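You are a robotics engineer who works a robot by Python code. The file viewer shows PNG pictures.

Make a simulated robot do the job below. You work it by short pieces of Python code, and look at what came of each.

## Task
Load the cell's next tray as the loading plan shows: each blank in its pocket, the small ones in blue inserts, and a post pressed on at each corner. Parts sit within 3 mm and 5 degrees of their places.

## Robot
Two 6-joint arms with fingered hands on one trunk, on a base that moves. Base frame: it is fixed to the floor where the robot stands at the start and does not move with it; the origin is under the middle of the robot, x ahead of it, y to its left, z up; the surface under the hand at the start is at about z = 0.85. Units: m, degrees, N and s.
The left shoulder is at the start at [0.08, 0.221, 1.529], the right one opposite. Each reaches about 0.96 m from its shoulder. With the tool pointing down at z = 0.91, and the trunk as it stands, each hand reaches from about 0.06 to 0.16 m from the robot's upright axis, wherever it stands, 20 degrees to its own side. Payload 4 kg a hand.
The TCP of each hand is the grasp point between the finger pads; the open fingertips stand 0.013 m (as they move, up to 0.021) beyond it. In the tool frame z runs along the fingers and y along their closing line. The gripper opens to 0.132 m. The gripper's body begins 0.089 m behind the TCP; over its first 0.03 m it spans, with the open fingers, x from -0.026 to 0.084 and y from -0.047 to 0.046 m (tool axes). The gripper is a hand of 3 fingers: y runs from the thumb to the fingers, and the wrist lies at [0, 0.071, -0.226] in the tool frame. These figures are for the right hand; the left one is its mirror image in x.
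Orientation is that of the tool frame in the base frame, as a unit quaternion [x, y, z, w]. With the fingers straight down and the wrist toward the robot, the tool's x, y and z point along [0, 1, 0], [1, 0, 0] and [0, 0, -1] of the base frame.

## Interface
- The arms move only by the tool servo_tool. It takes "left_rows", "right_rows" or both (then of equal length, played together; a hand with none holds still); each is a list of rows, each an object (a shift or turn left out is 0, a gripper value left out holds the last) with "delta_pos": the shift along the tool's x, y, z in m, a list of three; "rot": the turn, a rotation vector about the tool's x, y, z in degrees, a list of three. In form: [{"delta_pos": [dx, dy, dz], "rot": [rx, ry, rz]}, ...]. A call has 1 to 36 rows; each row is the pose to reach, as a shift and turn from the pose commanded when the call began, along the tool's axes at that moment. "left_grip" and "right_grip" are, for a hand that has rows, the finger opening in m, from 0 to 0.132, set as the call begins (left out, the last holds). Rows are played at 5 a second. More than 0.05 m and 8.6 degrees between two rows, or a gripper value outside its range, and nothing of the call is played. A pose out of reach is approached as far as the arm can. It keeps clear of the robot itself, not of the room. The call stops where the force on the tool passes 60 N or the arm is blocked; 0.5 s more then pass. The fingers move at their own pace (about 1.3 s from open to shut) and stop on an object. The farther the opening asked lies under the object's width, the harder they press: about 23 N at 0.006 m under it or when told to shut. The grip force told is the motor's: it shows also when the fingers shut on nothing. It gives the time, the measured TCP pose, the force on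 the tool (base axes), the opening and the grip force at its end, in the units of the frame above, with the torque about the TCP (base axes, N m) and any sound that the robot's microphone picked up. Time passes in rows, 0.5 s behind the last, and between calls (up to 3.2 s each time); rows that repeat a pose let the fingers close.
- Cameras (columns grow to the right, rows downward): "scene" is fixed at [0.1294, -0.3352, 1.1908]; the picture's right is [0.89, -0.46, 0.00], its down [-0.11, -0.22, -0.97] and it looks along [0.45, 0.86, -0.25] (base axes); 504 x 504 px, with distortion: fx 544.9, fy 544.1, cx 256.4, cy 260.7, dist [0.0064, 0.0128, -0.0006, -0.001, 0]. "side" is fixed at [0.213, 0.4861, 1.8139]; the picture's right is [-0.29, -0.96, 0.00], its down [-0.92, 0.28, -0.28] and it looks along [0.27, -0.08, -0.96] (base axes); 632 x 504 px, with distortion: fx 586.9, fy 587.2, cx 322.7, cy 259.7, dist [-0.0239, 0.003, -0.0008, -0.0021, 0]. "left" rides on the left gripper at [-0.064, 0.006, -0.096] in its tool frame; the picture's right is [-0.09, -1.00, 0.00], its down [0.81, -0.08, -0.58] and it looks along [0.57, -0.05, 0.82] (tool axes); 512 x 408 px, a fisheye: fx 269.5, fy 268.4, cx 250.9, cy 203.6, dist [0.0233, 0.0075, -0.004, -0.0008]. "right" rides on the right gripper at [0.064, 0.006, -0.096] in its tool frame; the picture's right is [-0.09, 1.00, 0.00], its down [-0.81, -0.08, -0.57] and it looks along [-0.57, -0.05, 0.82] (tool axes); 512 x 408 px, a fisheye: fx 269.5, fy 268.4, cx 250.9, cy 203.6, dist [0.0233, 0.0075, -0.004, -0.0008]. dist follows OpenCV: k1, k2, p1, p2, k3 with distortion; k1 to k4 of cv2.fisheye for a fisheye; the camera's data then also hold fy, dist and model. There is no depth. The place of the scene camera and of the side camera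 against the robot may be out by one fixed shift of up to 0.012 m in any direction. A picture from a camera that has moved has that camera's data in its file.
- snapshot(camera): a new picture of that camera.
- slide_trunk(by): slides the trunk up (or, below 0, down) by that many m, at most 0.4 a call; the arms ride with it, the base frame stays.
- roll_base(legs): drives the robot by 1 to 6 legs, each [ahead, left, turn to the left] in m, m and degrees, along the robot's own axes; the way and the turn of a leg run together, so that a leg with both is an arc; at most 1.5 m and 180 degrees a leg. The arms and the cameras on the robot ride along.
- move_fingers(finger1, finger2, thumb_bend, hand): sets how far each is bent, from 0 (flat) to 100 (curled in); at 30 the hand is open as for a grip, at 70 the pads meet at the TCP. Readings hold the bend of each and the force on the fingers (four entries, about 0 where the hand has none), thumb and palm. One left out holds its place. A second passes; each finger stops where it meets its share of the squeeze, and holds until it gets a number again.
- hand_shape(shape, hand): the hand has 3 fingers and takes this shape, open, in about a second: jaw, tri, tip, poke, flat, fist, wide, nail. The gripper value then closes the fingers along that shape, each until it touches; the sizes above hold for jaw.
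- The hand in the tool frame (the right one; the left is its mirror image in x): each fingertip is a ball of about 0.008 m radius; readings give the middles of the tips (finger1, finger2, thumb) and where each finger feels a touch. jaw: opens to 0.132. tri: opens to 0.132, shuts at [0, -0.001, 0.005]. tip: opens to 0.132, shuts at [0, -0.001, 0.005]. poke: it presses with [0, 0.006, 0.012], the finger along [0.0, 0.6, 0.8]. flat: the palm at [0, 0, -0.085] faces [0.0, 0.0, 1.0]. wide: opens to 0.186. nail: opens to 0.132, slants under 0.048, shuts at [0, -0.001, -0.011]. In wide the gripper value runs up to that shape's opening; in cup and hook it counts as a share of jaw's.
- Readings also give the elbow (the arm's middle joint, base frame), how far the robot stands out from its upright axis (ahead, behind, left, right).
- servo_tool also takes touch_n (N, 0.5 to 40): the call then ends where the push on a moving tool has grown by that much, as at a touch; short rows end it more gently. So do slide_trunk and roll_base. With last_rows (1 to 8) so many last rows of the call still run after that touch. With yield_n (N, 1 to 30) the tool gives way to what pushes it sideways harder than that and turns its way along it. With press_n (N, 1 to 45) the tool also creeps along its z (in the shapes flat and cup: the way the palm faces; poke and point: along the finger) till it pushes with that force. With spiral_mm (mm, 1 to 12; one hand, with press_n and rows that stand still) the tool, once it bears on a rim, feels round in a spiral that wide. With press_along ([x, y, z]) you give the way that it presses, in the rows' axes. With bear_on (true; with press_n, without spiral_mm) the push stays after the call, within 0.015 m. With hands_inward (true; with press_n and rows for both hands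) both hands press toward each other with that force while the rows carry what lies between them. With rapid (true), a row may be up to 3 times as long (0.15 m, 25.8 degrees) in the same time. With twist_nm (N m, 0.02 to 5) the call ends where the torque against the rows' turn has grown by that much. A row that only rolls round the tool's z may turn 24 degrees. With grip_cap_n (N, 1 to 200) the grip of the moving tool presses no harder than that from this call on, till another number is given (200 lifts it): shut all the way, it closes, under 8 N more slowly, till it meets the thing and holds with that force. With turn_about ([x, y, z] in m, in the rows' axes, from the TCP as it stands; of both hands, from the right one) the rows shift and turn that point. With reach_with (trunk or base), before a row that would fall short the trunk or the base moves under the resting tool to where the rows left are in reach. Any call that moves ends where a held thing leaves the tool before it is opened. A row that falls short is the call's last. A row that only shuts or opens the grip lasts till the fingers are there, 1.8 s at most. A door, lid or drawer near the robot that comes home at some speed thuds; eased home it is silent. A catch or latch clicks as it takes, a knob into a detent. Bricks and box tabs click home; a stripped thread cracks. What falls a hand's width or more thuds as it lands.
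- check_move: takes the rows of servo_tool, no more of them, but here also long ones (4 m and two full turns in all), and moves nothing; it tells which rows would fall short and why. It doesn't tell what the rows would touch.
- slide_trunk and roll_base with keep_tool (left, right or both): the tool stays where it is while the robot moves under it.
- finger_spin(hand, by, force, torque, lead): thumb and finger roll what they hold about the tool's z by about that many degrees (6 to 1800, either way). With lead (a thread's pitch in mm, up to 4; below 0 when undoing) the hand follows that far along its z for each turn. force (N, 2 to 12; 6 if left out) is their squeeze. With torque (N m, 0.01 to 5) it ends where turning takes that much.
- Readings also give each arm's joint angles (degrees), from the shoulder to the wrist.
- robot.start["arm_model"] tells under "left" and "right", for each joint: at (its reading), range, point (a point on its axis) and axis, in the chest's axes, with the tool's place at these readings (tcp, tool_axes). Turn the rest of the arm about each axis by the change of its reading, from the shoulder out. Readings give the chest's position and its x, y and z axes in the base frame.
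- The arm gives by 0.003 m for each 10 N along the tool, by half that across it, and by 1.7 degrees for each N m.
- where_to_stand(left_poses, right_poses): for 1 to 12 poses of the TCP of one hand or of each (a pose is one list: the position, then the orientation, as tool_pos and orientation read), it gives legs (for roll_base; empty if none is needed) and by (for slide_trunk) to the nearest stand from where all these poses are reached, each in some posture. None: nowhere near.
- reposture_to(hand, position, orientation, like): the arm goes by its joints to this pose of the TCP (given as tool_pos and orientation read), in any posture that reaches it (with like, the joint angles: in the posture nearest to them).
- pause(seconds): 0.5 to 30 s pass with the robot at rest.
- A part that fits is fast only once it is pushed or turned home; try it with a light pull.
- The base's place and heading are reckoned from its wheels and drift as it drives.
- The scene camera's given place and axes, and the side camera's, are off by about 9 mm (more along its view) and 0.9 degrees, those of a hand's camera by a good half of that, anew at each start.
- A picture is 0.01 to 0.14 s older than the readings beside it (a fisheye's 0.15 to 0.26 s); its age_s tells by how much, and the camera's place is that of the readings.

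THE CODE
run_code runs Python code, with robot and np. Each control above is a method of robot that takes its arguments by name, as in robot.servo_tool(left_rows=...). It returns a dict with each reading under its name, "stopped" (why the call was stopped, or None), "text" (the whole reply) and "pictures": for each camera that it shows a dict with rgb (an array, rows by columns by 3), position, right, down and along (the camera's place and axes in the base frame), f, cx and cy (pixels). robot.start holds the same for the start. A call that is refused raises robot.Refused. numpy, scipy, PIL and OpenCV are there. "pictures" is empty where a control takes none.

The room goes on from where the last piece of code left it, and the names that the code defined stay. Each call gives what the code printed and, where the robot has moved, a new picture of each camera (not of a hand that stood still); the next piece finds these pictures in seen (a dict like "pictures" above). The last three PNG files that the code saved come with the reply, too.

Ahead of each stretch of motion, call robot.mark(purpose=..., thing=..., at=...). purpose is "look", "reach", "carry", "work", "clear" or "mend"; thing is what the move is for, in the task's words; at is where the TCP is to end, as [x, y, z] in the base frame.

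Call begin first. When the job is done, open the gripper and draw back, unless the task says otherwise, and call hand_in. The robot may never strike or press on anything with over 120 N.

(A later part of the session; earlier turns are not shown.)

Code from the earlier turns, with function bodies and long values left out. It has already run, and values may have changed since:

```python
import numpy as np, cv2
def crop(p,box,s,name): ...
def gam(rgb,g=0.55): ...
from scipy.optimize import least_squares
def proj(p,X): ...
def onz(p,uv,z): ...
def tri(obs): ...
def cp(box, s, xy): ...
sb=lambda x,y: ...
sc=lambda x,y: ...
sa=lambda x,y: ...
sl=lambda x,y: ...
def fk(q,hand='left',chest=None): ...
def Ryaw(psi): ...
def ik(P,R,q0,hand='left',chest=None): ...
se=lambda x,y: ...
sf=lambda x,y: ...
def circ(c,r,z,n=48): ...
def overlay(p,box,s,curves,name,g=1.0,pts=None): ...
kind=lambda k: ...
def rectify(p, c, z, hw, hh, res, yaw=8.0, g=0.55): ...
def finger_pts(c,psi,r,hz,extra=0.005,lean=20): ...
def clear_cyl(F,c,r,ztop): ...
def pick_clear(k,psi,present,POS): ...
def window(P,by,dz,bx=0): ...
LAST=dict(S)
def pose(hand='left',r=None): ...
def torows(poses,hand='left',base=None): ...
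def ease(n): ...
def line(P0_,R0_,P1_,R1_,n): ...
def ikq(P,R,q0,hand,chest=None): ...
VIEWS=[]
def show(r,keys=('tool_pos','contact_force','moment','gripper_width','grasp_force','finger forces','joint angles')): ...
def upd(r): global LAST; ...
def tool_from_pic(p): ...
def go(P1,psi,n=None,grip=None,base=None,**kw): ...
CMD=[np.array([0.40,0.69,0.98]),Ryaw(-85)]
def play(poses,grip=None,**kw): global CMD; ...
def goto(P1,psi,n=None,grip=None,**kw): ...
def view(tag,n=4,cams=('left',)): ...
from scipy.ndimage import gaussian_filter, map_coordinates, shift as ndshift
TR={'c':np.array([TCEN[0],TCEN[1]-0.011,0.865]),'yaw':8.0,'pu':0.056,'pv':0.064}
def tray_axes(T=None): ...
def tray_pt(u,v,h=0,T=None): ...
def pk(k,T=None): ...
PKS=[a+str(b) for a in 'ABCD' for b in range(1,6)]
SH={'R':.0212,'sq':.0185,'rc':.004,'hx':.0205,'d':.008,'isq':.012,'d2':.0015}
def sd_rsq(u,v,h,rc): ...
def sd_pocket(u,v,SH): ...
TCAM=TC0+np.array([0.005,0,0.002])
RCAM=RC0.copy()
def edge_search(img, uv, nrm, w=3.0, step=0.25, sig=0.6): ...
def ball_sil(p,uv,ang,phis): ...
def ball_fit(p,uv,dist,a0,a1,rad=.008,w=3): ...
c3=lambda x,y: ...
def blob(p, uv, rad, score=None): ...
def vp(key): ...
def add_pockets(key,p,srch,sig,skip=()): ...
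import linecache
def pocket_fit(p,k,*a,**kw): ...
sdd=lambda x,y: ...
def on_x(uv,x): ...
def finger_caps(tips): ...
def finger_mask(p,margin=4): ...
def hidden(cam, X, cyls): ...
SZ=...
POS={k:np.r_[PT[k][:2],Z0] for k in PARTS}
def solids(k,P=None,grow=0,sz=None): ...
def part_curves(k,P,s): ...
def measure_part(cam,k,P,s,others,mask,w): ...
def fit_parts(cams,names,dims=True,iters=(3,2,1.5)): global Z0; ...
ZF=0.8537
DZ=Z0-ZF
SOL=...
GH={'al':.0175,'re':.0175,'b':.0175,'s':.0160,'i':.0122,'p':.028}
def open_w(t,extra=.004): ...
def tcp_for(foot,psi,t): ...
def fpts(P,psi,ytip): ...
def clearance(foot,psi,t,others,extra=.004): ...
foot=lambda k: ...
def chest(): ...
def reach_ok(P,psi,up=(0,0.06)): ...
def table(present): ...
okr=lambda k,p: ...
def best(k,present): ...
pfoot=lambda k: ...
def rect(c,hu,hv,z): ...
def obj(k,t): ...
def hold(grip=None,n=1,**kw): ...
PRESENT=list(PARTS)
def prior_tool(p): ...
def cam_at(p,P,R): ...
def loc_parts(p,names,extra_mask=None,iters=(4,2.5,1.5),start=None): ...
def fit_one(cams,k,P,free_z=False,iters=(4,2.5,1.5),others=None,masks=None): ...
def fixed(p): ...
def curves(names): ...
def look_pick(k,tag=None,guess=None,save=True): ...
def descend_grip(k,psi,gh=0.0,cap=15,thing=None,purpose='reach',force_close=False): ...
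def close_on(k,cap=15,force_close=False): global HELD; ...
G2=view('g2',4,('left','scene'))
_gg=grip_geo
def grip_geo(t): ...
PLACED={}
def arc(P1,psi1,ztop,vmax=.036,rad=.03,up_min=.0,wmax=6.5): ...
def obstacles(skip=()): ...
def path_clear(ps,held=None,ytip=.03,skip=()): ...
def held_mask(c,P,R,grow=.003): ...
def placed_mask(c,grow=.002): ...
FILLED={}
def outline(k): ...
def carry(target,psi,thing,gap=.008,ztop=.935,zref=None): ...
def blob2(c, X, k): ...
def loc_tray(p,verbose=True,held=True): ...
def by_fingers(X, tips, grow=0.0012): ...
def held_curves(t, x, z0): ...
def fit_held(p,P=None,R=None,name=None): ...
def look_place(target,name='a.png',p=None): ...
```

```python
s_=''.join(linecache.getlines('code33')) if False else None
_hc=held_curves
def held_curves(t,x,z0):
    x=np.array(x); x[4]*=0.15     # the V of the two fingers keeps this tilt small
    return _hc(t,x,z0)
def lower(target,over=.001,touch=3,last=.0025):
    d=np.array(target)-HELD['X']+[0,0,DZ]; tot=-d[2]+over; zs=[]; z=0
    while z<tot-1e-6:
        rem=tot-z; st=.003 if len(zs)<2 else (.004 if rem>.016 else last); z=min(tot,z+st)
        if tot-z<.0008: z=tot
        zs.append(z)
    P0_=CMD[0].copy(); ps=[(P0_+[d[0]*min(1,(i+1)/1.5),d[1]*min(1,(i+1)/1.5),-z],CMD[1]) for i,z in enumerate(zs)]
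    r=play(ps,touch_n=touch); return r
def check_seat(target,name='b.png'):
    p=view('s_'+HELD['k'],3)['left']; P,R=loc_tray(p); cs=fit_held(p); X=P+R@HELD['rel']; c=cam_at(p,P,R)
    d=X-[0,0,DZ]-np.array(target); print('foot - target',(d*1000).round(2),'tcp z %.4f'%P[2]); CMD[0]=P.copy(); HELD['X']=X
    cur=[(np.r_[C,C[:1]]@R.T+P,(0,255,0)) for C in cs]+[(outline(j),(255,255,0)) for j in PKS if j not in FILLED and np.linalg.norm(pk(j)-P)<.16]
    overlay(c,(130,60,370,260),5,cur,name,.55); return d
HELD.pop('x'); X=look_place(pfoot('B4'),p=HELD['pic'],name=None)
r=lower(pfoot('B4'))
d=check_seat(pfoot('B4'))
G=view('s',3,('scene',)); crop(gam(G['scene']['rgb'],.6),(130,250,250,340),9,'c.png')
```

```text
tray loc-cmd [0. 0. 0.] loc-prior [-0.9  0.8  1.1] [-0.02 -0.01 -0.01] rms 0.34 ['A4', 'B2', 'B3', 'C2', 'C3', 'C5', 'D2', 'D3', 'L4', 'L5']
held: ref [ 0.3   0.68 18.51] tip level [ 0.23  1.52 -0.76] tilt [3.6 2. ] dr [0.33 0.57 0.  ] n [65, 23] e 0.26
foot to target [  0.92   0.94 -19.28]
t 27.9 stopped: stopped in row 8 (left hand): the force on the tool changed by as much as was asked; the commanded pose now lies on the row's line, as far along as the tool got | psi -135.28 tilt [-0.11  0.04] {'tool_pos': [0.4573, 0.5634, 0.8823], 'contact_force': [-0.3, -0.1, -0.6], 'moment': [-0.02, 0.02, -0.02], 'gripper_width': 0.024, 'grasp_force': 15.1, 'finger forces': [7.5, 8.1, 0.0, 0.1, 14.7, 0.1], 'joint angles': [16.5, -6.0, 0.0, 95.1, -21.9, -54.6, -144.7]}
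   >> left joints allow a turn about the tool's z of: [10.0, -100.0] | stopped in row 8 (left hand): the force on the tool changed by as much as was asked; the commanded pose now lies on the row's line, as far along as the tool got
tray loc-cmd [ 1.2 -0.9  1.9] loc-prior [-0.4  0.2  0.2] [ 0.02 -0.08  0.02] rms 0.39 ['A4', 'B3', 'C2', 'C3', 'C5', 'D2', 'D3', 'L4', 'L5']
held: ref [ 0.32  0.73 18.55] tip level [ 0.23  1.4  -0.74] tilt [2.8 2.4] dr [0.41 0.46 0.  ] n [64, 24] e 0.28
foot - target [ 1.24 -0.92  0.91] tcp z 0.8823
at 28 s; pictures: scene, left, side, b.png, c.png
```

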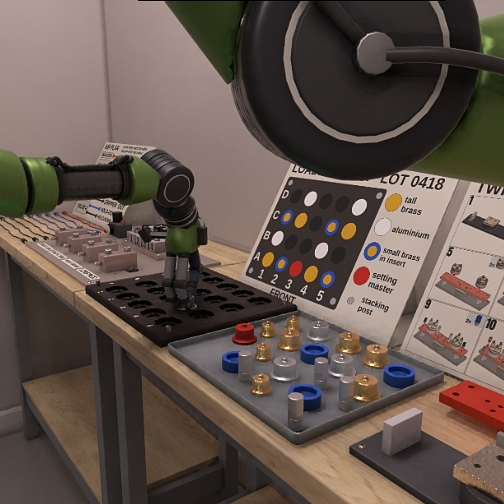

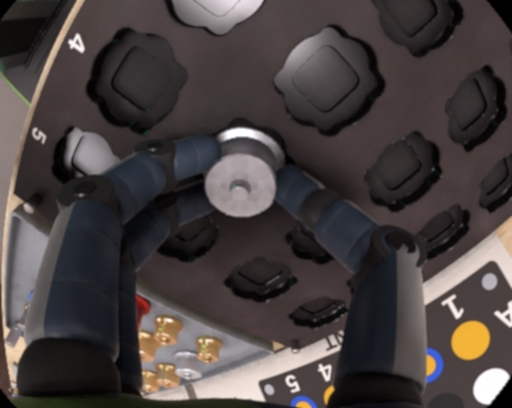

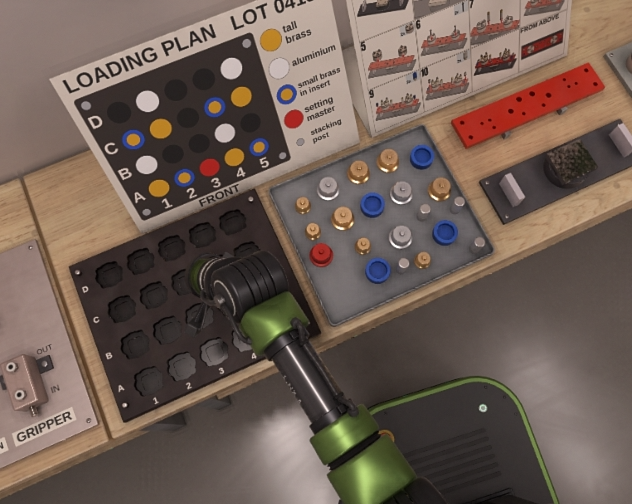

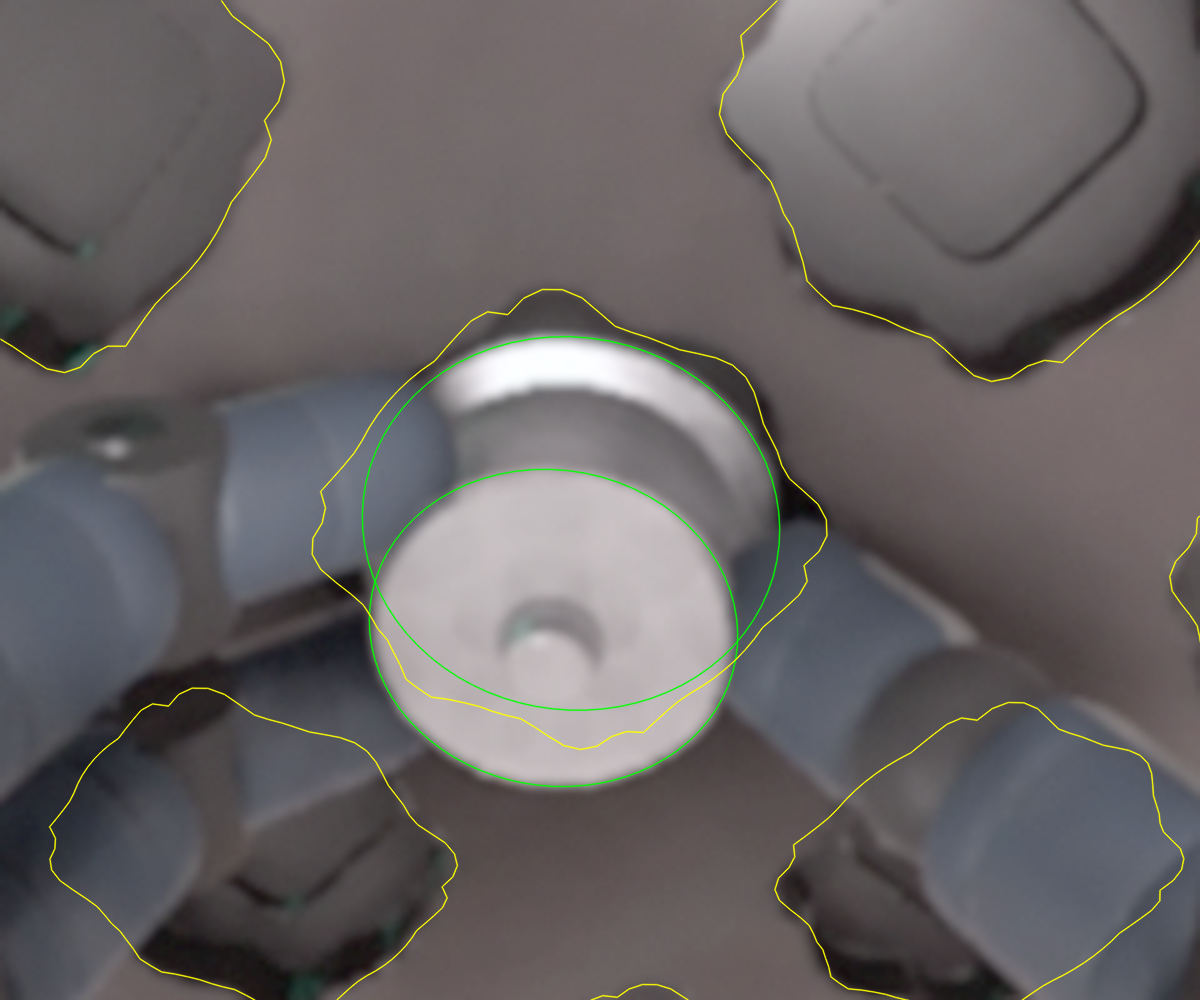

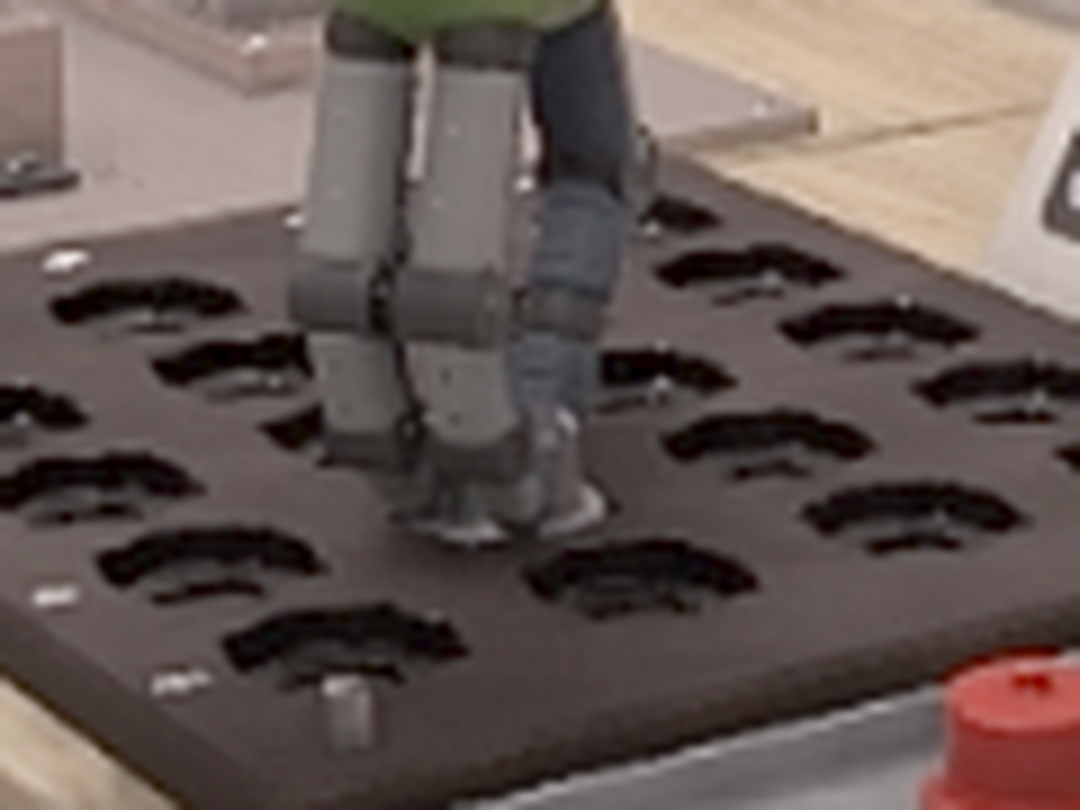

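```python
def release(w,thing,pocket=None,foot_=None):
    global HELD
    robot.mark(purpose='clear',thing=thing,at=CMD[0].tolist())
    r=hold(w); k=HELD['k']; PLACED[k]=np.array(foot_); HELD=None
    if pocket: FILLED[pocket]=k
    return r
_arc=arc
def arc(P1,psi1,ztop,tail=(.0035,.001),**kw):
    # the path, eased out by two short last rows so that the arm has settled for the picture
    P1=np.array(P1,float); ps=_arc(P1+[0,0,tail[0]],psi1,ztop,**kw)
    return ps+[(P1+[0,0,z],Ryaw(psi1)) for z in tail[1:]+(0,)]
def approach(k,psi,thing,ztop=.93,hover=None,grip=None):
    t=kind(k); Pg=tcp_for(foot(k),psi,t); top=ZF+max(h for r,h in SOL[t])
    P1=np.r_[Pg[:2],hover or top+.0125+.007]
    ps=arc(P1,psi,ztop); cl=path_clear(ps,None,(grip or LAST['left_gripper_width'])/2+.008); print('rows',len(ps),'clear',(cl*1000).round(0))
    assert cl[1:].min()>.002
    robot.mark(purpose='reach',thing=thing,at=Pg.tolist())
    return play(ps,grip)
PD=.0072
r=release(0.034,'aluminium blank in B4','B4',pfoot('B4'))
G=view('rel',3,('left',)); crop(gam(G['left']['rgb'],.6),(130,60,370,260),5,'b.png')
r=approach('i4',-185,'blue insert')
sn=[robot.snapshot(camera='left') for i in range(3)]
print([(s['taken'],s['pictures']['left']['age_s'],s['pictures']['left']['position']) for s in sn])
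look_pick('i4')
```

```text
t 29.0 stopped: None | psi -135.28 tilt [-0.06  0.15] {'tool_pos': [0.457, 0.5633, 0.8828], 'contact_force': [-0.1, 0.0, 0.6], 'moment': [0.0, 0.0, 0.01], 'gripper_width': 0.0337, 'grasp_force': 0.0, 'finger forces': [0.0, 0.1, 0.1, 0.0, 0.1, 0.0], 'joint angles': [16.5, -6.0, 0.0, 95.2, -21.9, -54.6, -144.6]}
   >> left joints allow a turn about the tool's z of: [10.0, -100.0]
rows 22 clear [ 2.  4. 11. 20. 28. 39. 57. 53. 41. 36. 38. 34. 25. 25. 25. 24. 19. 17. 16. 11.  9.  8.]
t 33.7 stopped: None | psi 174.89 tilt [-0.32  0.18] {'tool_pos': [0.4695, 0.1842, 0.8908], 'contact_force': [-0.3, -0.2, 0.6], 'moment': [-0.02, 0.03, -0.04], 'gripper_width': 0.0327, 'grasp_force': 0.1, 'finger forces': [0.0, 0.0, 0.1, 0.0, 0.0, 0.0], 'joint angles': [-35.5, 1.9, 0.0, 88.1, -23.0, -56.5, -142.8]}
   >> left joints allow a turn about the tool's z of: [20.0, -110.0]
[('', 0.173, array([0.4702, 0.2477, 0.9878])), ('', 0.173, array([0.4702, 0.2477, 0.9878])), ('', 0.173, array([0.4702, 0.2477, 0.9878]))]
loc-cmd [0.3 1.3 0.3] loc-prior [ 1.5  1.3 -1.2] n 608 e 0.45 | i4 shift [-0.3 -0.2  0. ] n 123 e 0.48
at 34 s; pictures: scene, left, side, b.png, a.png
```

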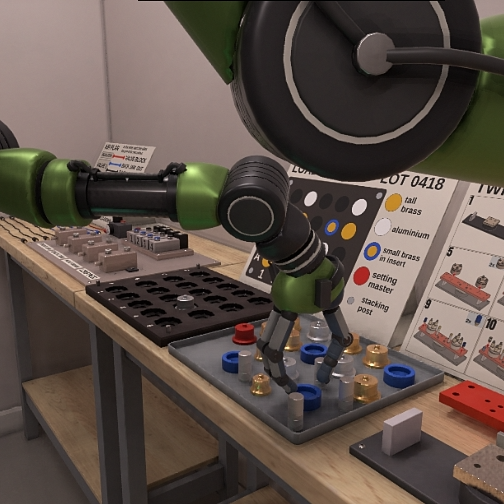

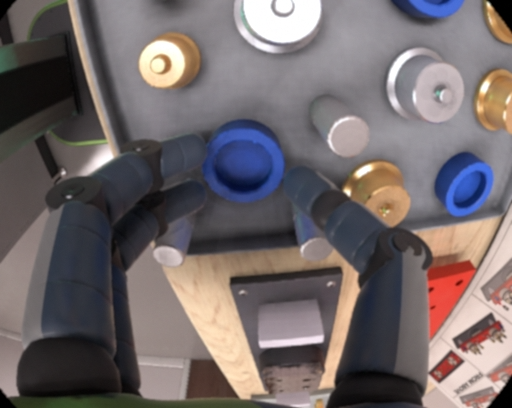

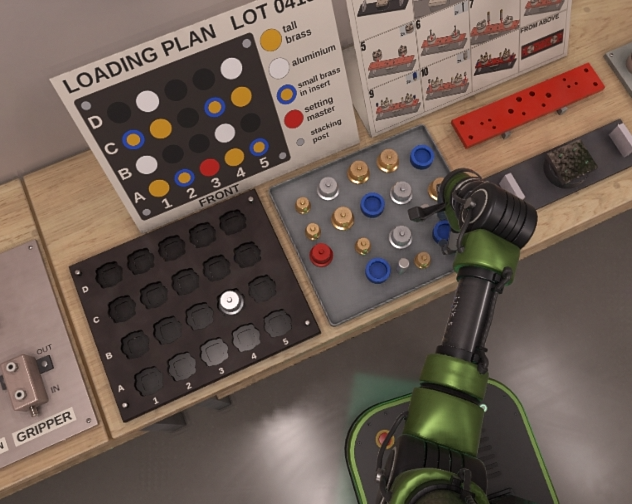

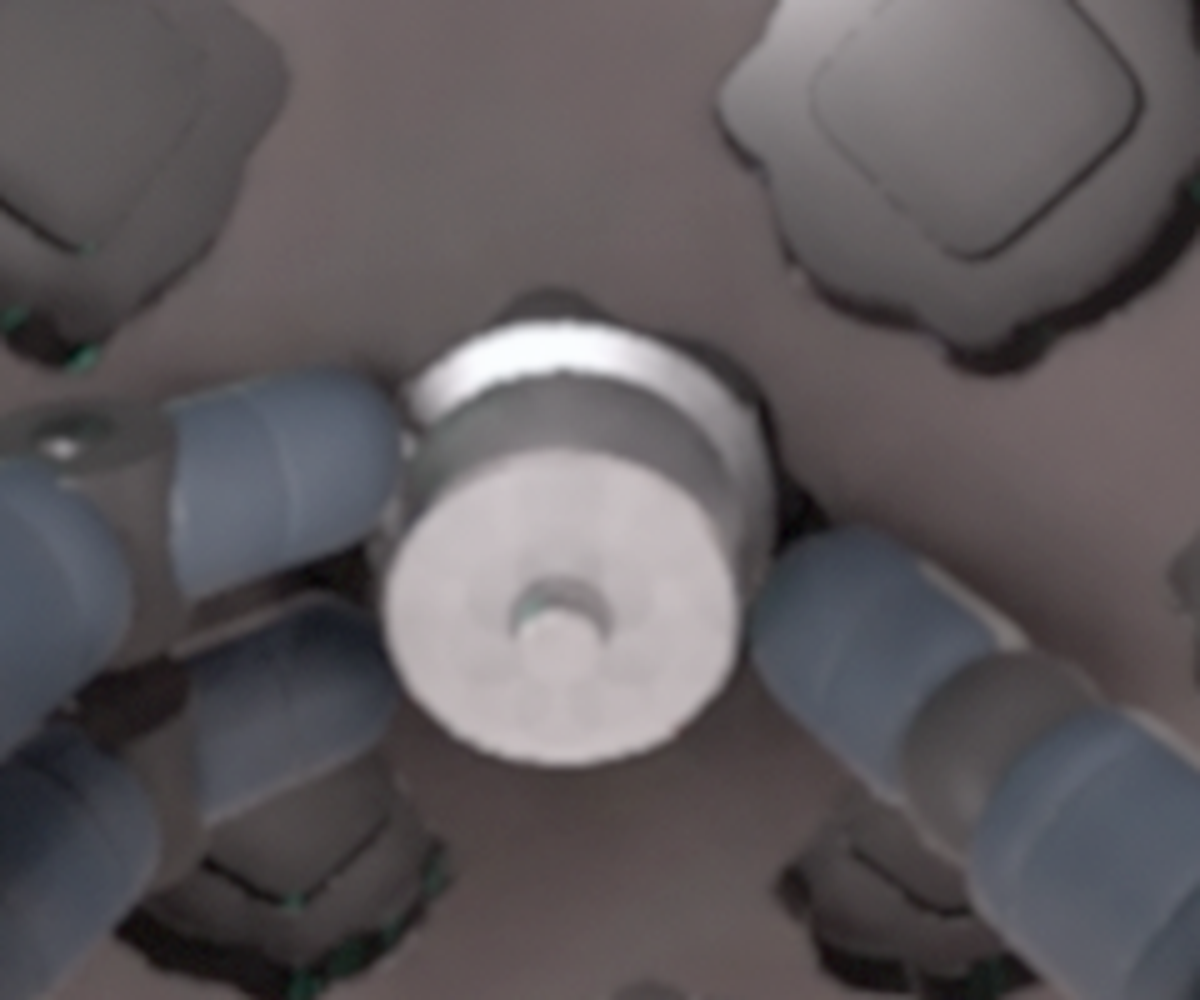

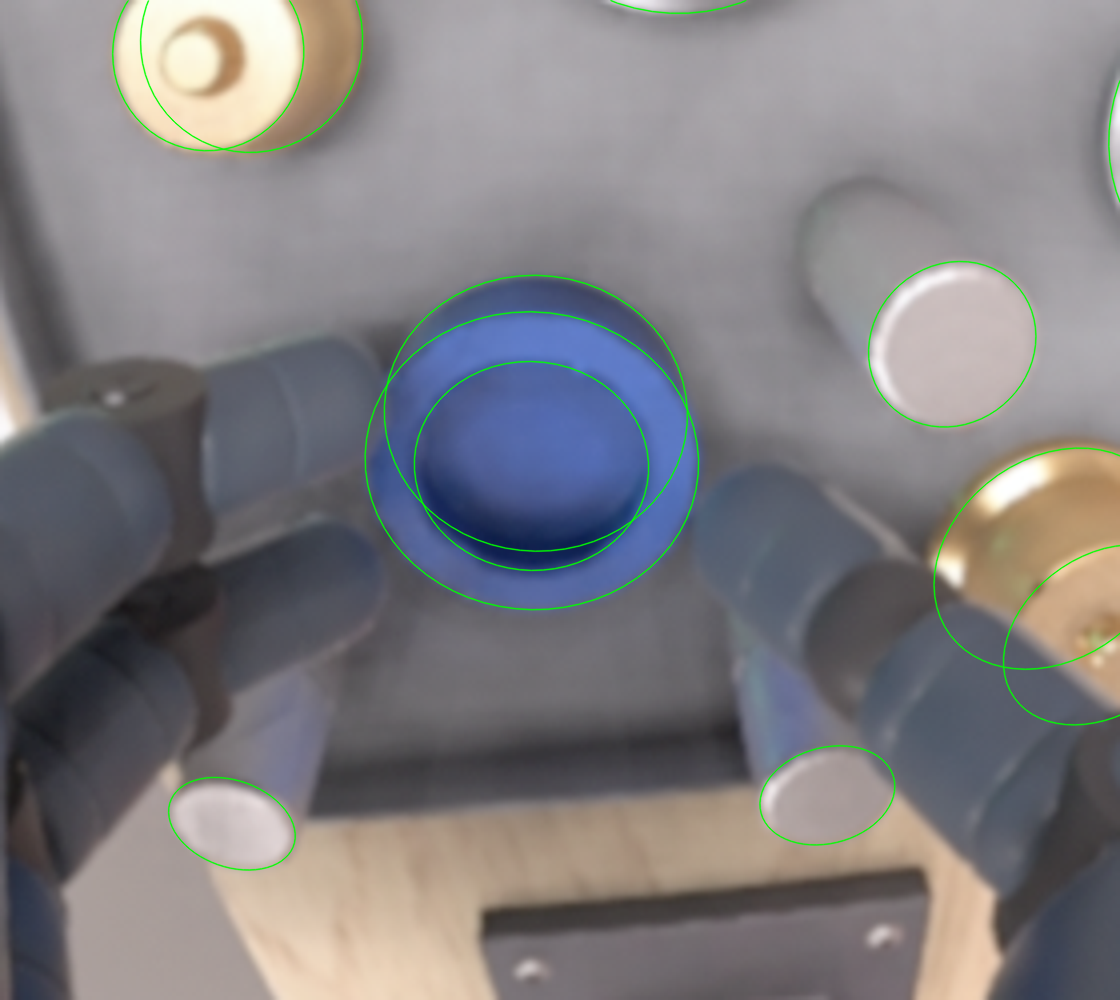

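```python
GS=view('f',6,('side','scene'))
rel=[v for v in VIEWS if v['tag']=='rel'][0]; hh=HELD; HELD=None; c0=CMD[0].copy(); P,R=loc_tray(rel,held=False); cr=cam_at(rel,P,R)
def fit_top(cams,t,X,iters=(4,2.5,1.5)):
    X=np.array(X,float); r=SZ[t][0]; r0=r
    for w in iters:
        M=[]
        for c in cams:
            C=circ(X,r,X[2],48)[:-1]; uv=proj(c,C); tg=np.roll(uv,-1,0)-np.roll(uv,1,0); N=np.c_[tg[:,1],-tg[:,0]]; N/=np.linalg.norm(N,axis=1)[:,None]
            ww=w if c['model']=='fisheye' else w*.6; off,st=edge_search(c['rgb'],uv,N,ww); g=(np.abs(off)<ww-.2)&(st>.12)
            M.append((c,np.where(g)[0],(uv+off[:,None]*N)[g],N[g],np.minimum(st[g]/.5,1)))
        def res(x): C=circ(X+x[:3],r+x[3],X[2]+x[2],48); return np.concatenate([[(r+x[3]-r0)/.0002]]+[((proj(c,C[i])-q)*N).sum(1)*wt/.5 for c,i,q,N,wt in M])
        s=least_squares(res,np.zeros(4),loss='cauchy',x_scale=.001); X+=s.x[:3]; r+=s.x[3]
    return X,r,np.median(np.abs(s.fun))*.5
X,r_,e=fit_top([cr,fixed(GS['scene']),fixed(GS['side'])],'al',pk('B4')+[0,0,.0125],iters=(5,3,1.5)); print(X-pk('B4'),r_,e)
cur=[(circ(X,r_,X[2]),(0,255,0)),(outline('B4'),(255,255,0))]
overlay(fixed(GS['scene']),(160,280,220,320),20,cur,'a.png',.5)
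overlay(cr,(180,100,310,230),9,cur,'b.png',.5)
overlay(fixed(GS['side']),(200,275,260,330),18,cur,'c.png',.5)
for d in (.005,.006,.007,.008,.009,.010,.011,.012):
    sh=dict(SH,d=d); print(d,[round(pocket_fit(CAL[2],k,SH=sh,srch=1)[1],3) for k in ('A3','A4','B2','B3','C2','C5')])
```

```text
tray loc-cmd [-14.3 378.5  -7.2] loc-prior [-0.1  0.4  0.1] [ 0.01 -0.08  0.03] rms 0.36 ['A4', 'B3', 'C2', 'C3', 'C5', 'D2', 'D3', 'L4', 'L5']
[ 0.0004 -0.0003  0.0145] 0.015490178680895465 0.22997449186057678
0.005 [np.float64(0.743), np.float64(0.797), np.float64(0.791), np.float64(0.688), np.float64(0.837), np.float64(0.783)]
0.006 [np.float64(0.703), np.float64(0.779), np.float64(0.766), np.float64(0.634), np.float64(0.802), np.float64(0.778)]
0.007 [np.float64(0.666), np.float64(0.764), np.float64(0.729), np.float64(0.581), np.float64(0.76), np.float64(0.776)]
0.008 [np.float64(0.644), np.float64(0.751), np.float64(0.687), np.float64(0.547), np.float64(0.7), np.float64(0.783)]
0.009 [np.float64(0.642), np.float64(0.742), np.float64(0.659), np.float64(0.548), np.float64(0.675), np.float64(0.804)]
0.01 [np.float64(0.664), np.float64(0.738), np.float64(0.677), np.float64(0.585), np.float64(0.737), np.float64(0.846)]
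0.011 [np.float64(0.705), np.float64(0.738), np.float64(0.753), np.float64(0.643), np.float64(0.85), np.float64(0.888)]
0.012 [np.float64(0.753), np.float64(0.743), np.float64(0.844), np.float64(0.708), np.float64(0.965), np.float64(0.921)]
at 34 s; pictures: a.png, b.png, c.png
```

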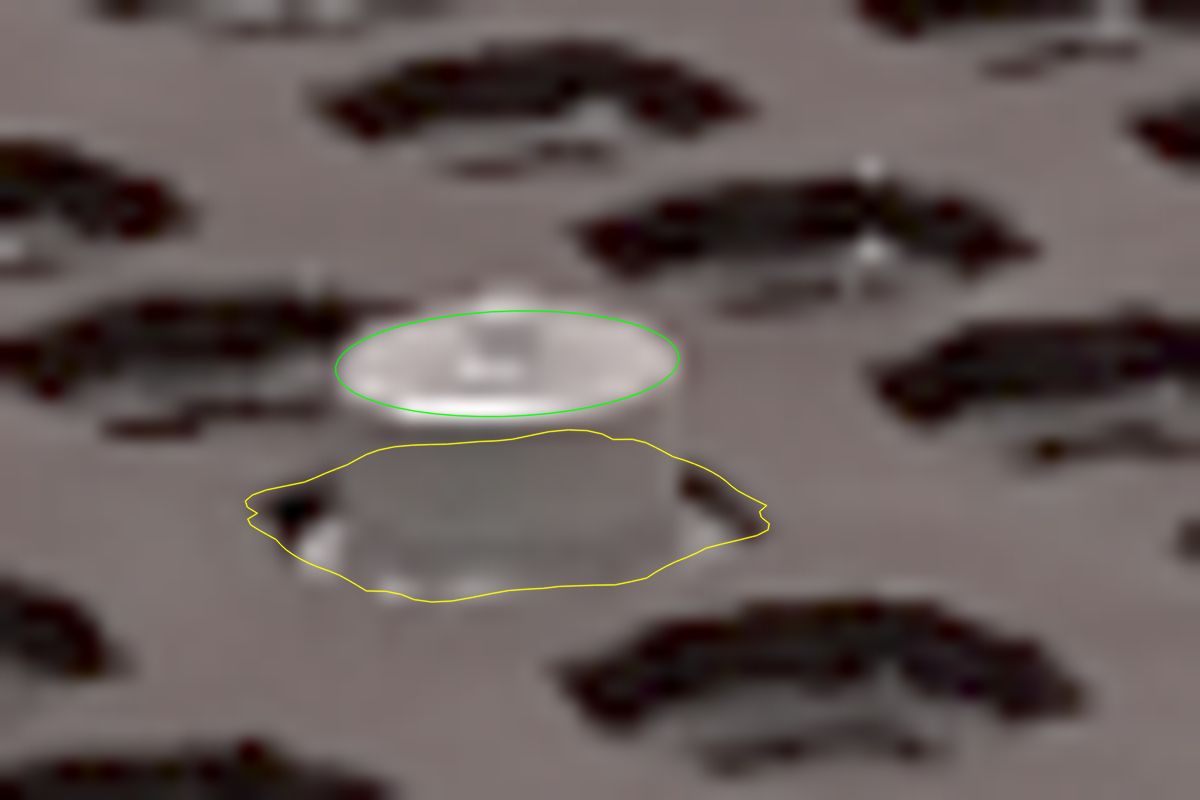

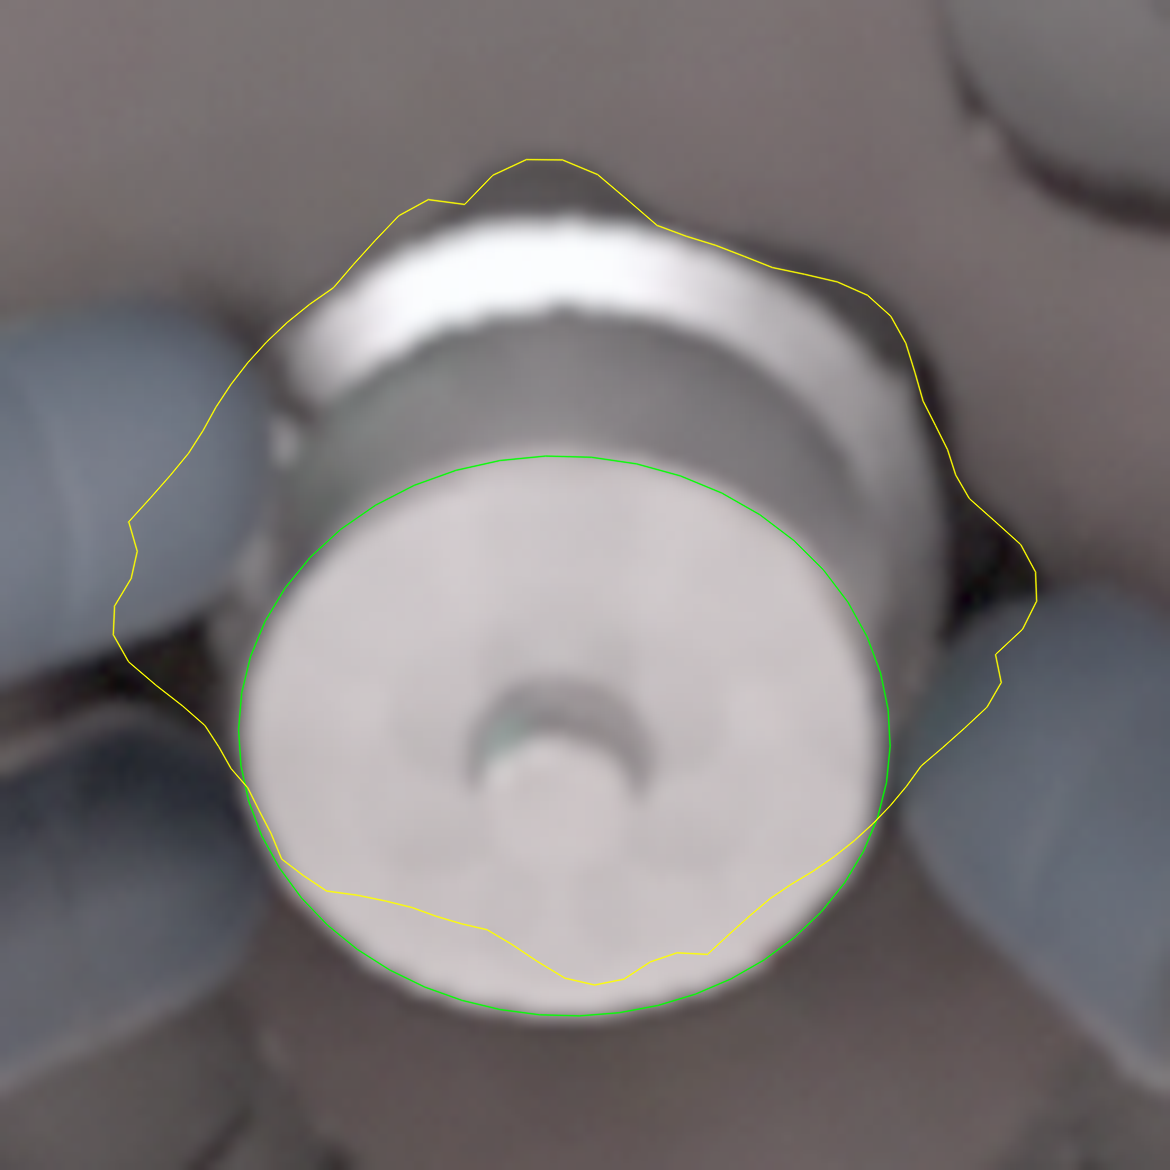

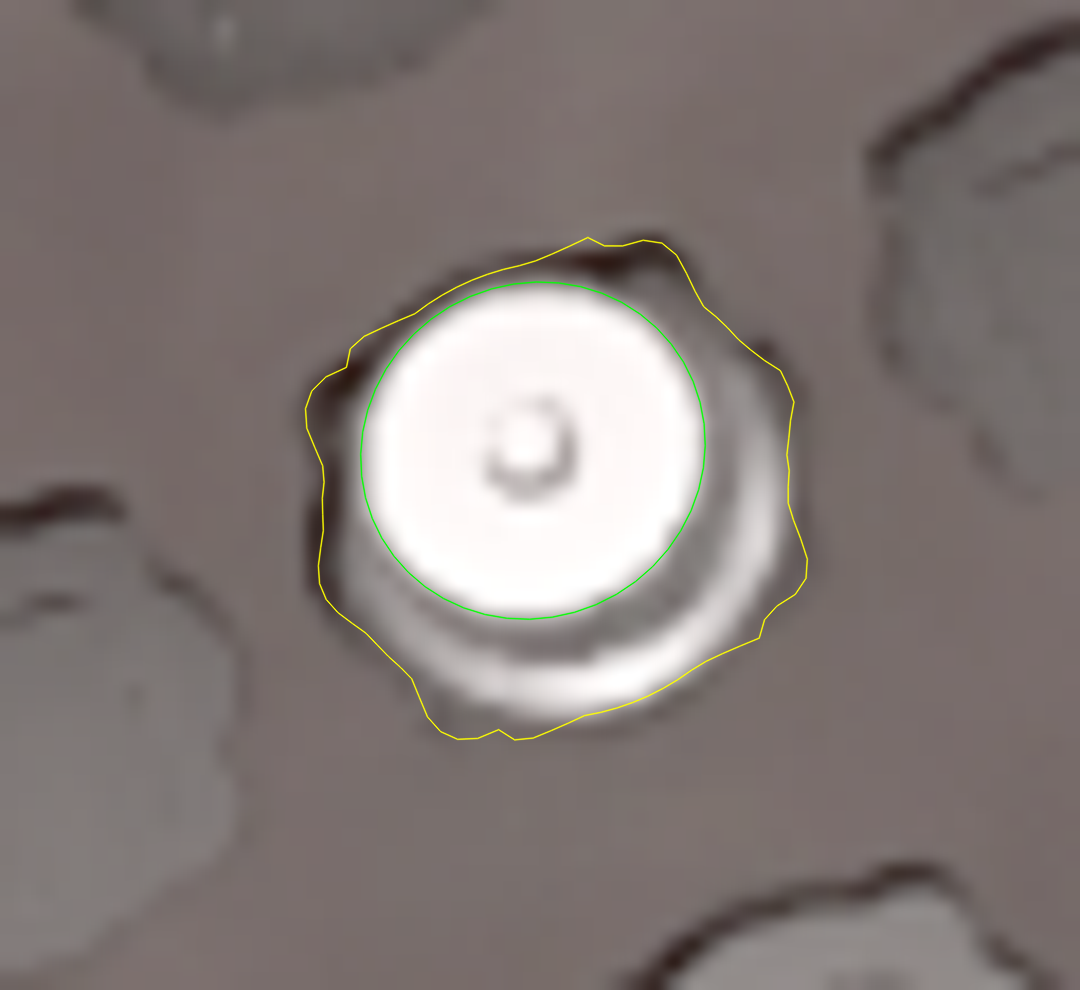

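```python
PD=.009; SH['d']=.0087; PLACED['al1']=pfoot('B4')
for t in ('al','b','re'): GH[t]=.0188
GH['i']=.013; GH['s']=.0168
def descend_grip(k,psi,gh=0.0,cap=12,thing=None,purpose='reach',force_close=False,grip=None):
    t=kind(k); Pg=tcp_for(foot(k),psi,t)+[0,0,gh]
    if thing: robot.mark(purpose=purpose,thing=thing,at=Pg.tolist())
    d=CMD[0][2]-Pg[2]; zs=[.002]
    while d-zs[-1]>.0065: zs.append(zs[-1]+min(.005,d-zs[-1]-.0035))
    zs+=[d-.001,d]
    ps=[(np.r_[(CMD[0]+(Pg-CMD[0])*min(1,(i+1)/1.5))[:2],CMD[0][2]-z],Ryaw(psi)) for i,z in enumerate(zs)]
    r=play(ps,grip,touch_n=3)
    if r['stopped']: print('STOPPED'); return False
    return close_on(k,cap,force_close)
def close_on(k,cap=12,force_close=False):
    global HELD
    p=view('g_'+k,2)['left']; P,R,n,e=loc_parts(p,PRESENT); c=cam_at(p,P,R)
    Pn,n2,e2=fit_one([c],k,POS[k]); rel=R.T@(Pn-P)
    print('at grip: loc-cmd',((P-CMD[0])*1000).round(1),'part in tool',(rel*1000).round(1),'n',n2,'e %.2f'%e2)
    overlay(c,(130,80,380,280),4,curves(PRESENT),'a.png',.7)
    if not force_close and (np.hypot(rel[0],rel[1]-grip_geo(kind(k))[0])>.003 or e2>.7 or n2<15): print('NOT CLOSING'); return False
    CMD[0]=P.copy()
    r=hold(0.0,grip_cap_n=cap); print('tips',r['left_fingertips'])
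    HELD={'k':k,'rel':np.array([.0002,grip_geo(kind(k))[0],rel[2]]),'P':P.copy()}
    return r['left_grasp_force']>4 and r['left_gripper_width']>.004
ok=descend_grip('i4',-185,grip=0.046); print(ok)
G2=view('g2',3,('left',)); cs=fit_held(G2['left'])
overlay(posed(G2['left'],TCAM,RCAM),(130,80,380,280),5,[(np.r_[C,C[:1]],(0,255,0)) for C in cs],'b.png',.6)
```

```text
t 35.1 stopped: None | psi 174.89 tilt [-0.32  0.18] {'tool_pos': [0.4706, 0.1819, 0.8711], 'contact_force': [-0.2, -1.1, 0.0], 'moment': [0.01, 0.0, 0.02], 'gripper_width': 0.0449, 'grasp_force': 0.0, 'finger forces': [0.0, 0.0, 0.0, 0.0, 0.0, 0.0], 'joint angles': [-35.7, 2.4, 0.0, 84.4, -24.0, -53.5, -141.0]}
   >> left joints allow a turn about the tool's z of: [20.0, -130.0]
at grip: loc-cmd [-0.8  0.8 -0.4] part in tool [ 1.  -0.1 14.5] n 122 e 0.37
t 36.2 stopped: None | psi 174.97 tilt [-0.32  0.18] {'tool_pos': [0.4707, 0.182, 0.871], 'contact_force': [0.1, -0.8, -0.2], 'moment': [0.01, 0.0, 0.01], 'gripper_width': 0.0345, 'grasp_force': 12.2, 'finger forces': [5.4, 6.1, 0.1, 0.0, 11.2, 0.1], 'joint angles': [-35.7, 2.4, 0.0, 84.3, -24.0, -53.5, -141.0]}
   >> left joints allow a turn about the tool's z of: [20.0, -130.0]
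tips [[-0.0111, 0.0244, 0.0051], [0.0121, 0.0259, 0.0053], [0.0, -0.025, 0.0027]]
True
held: ref [ 1.18  1.63 14.17] tip level [ 1.11  2.03 -0.31] tilt [2.5 2.8] dr [-0.03 -0.13  0.04] n [59, 25, 69] e 0.62
at 36 s; pictures: scene, left, side, a.png, b.png
```

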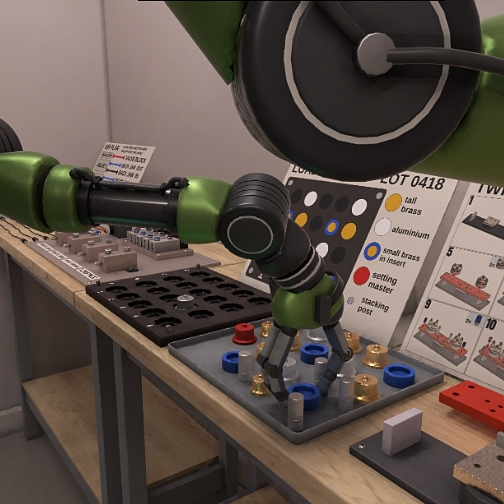

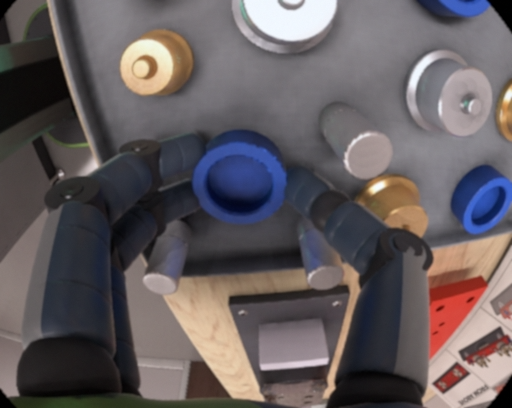

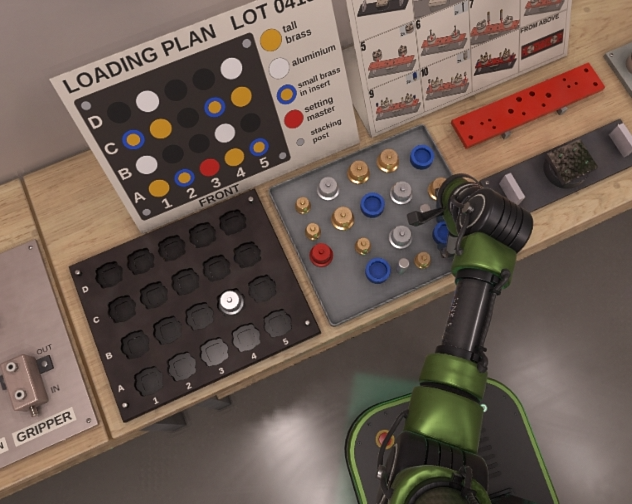

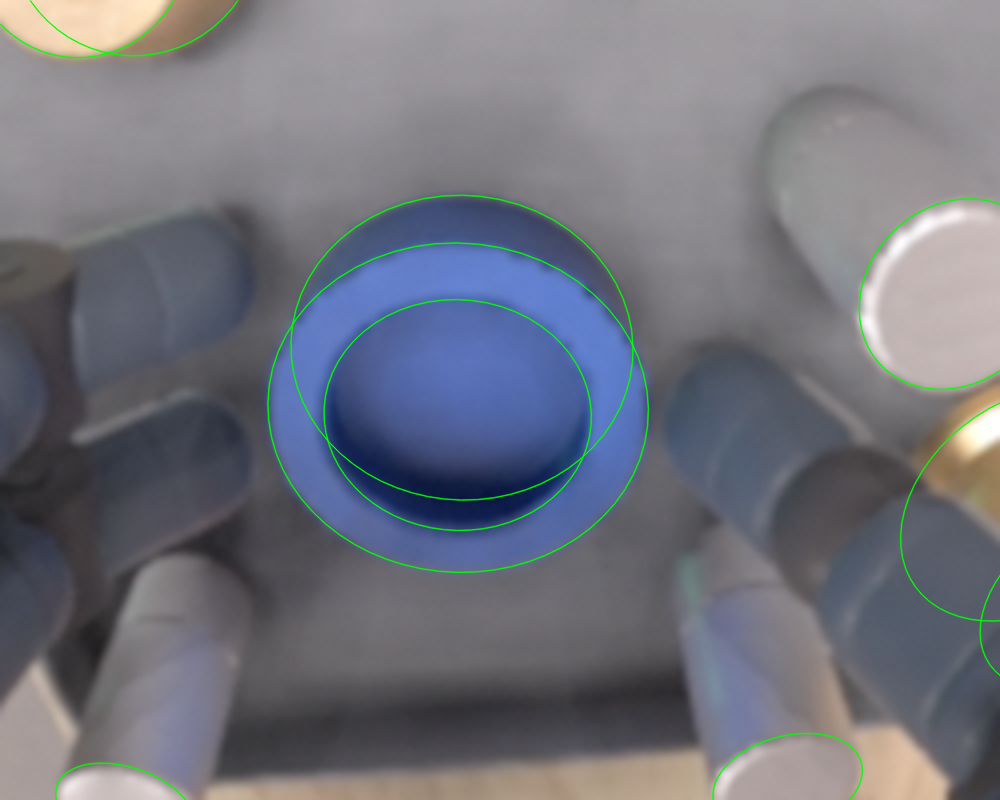

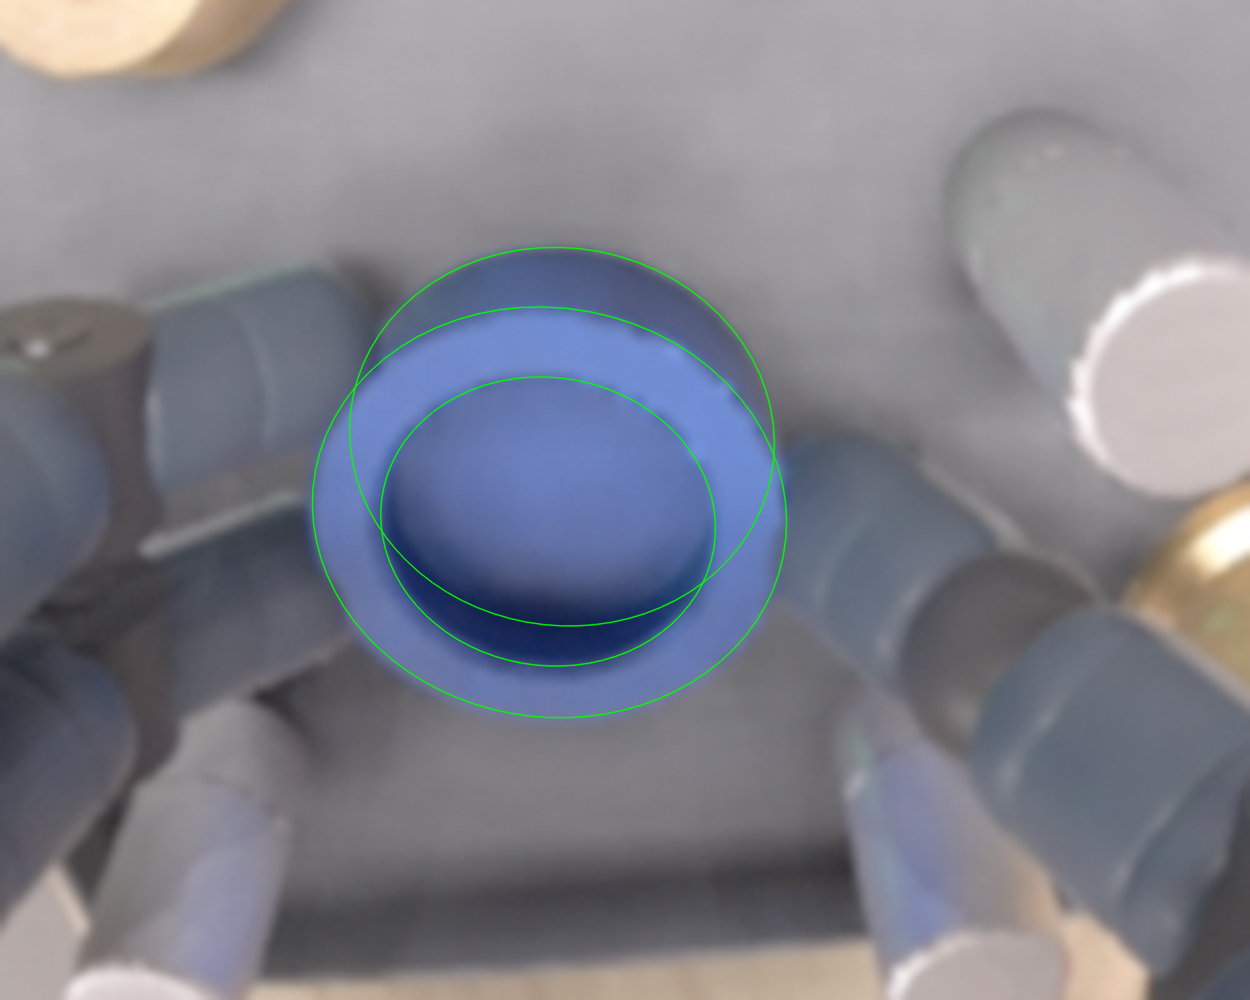

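```python
def getsrc(fn):
    import inspect; return inspect.getsource(fn)
exec(getsrc(fit_held).replace("(x[0]-.0002)/.0005","(x[0]-.0002)/.0015").replace("x[2]/.0007","x[2]/.0005"))
r=carry(pfoot('C1'),-125,'blue insert to pocket C1',gap=.006)
X=look_place(pfoot('C1'))
```

```text
rows 29 clear [11. 11. 13. 16. 17. 17. 23. 25. 25. 25. 36. 36. 36. 36. 40. 31. 30. 30. 30. 35. 51. 72. 86. 73. 64. 59. 54. 52. 52.]
t 43.4 stopped: None | psi -125.28 tilt [-0.15  0.29] {'tool_pos': [0.4973, 0.7395, 0.892], 'contact_force': [0.0, 0.3, 0.1], 'moment': [0.0, -0.01, -0.02], 'gripper_width': 0.0339, 'grasp_force': 11.8, 'finger forces': [5.1, 5.9, 0.0, 0.0, 10.7, 0.0], 'joint angles': [35.0, 12.2, 0.0, 75.4, -16.4, -50.2, -154.1]}
   >> left joints allow a turn about the tool's z of: [10.0, -140.0]
tray loc-cmd [-0.1 -2.2  0.3] loc-prior [-1.7 -0.5  0.1] [-0.03 -0.01  0.02] rms 0.36 ['A2', 'B1', 'B2', 'D2', 'D3', 'LC[-0.9 -0.1]']
held: ref [ 1.08  1.6  14.2 ] tip level [ 1.03  1.84 -0.29] tilt [1.5 1.8] dr [0.09 0.32 0.06] n [59, 27, 72] e 0.63
foot to target [  0.21   2.13 -15.24]
at 43 s; pictures: scene, left, side, a.png
```

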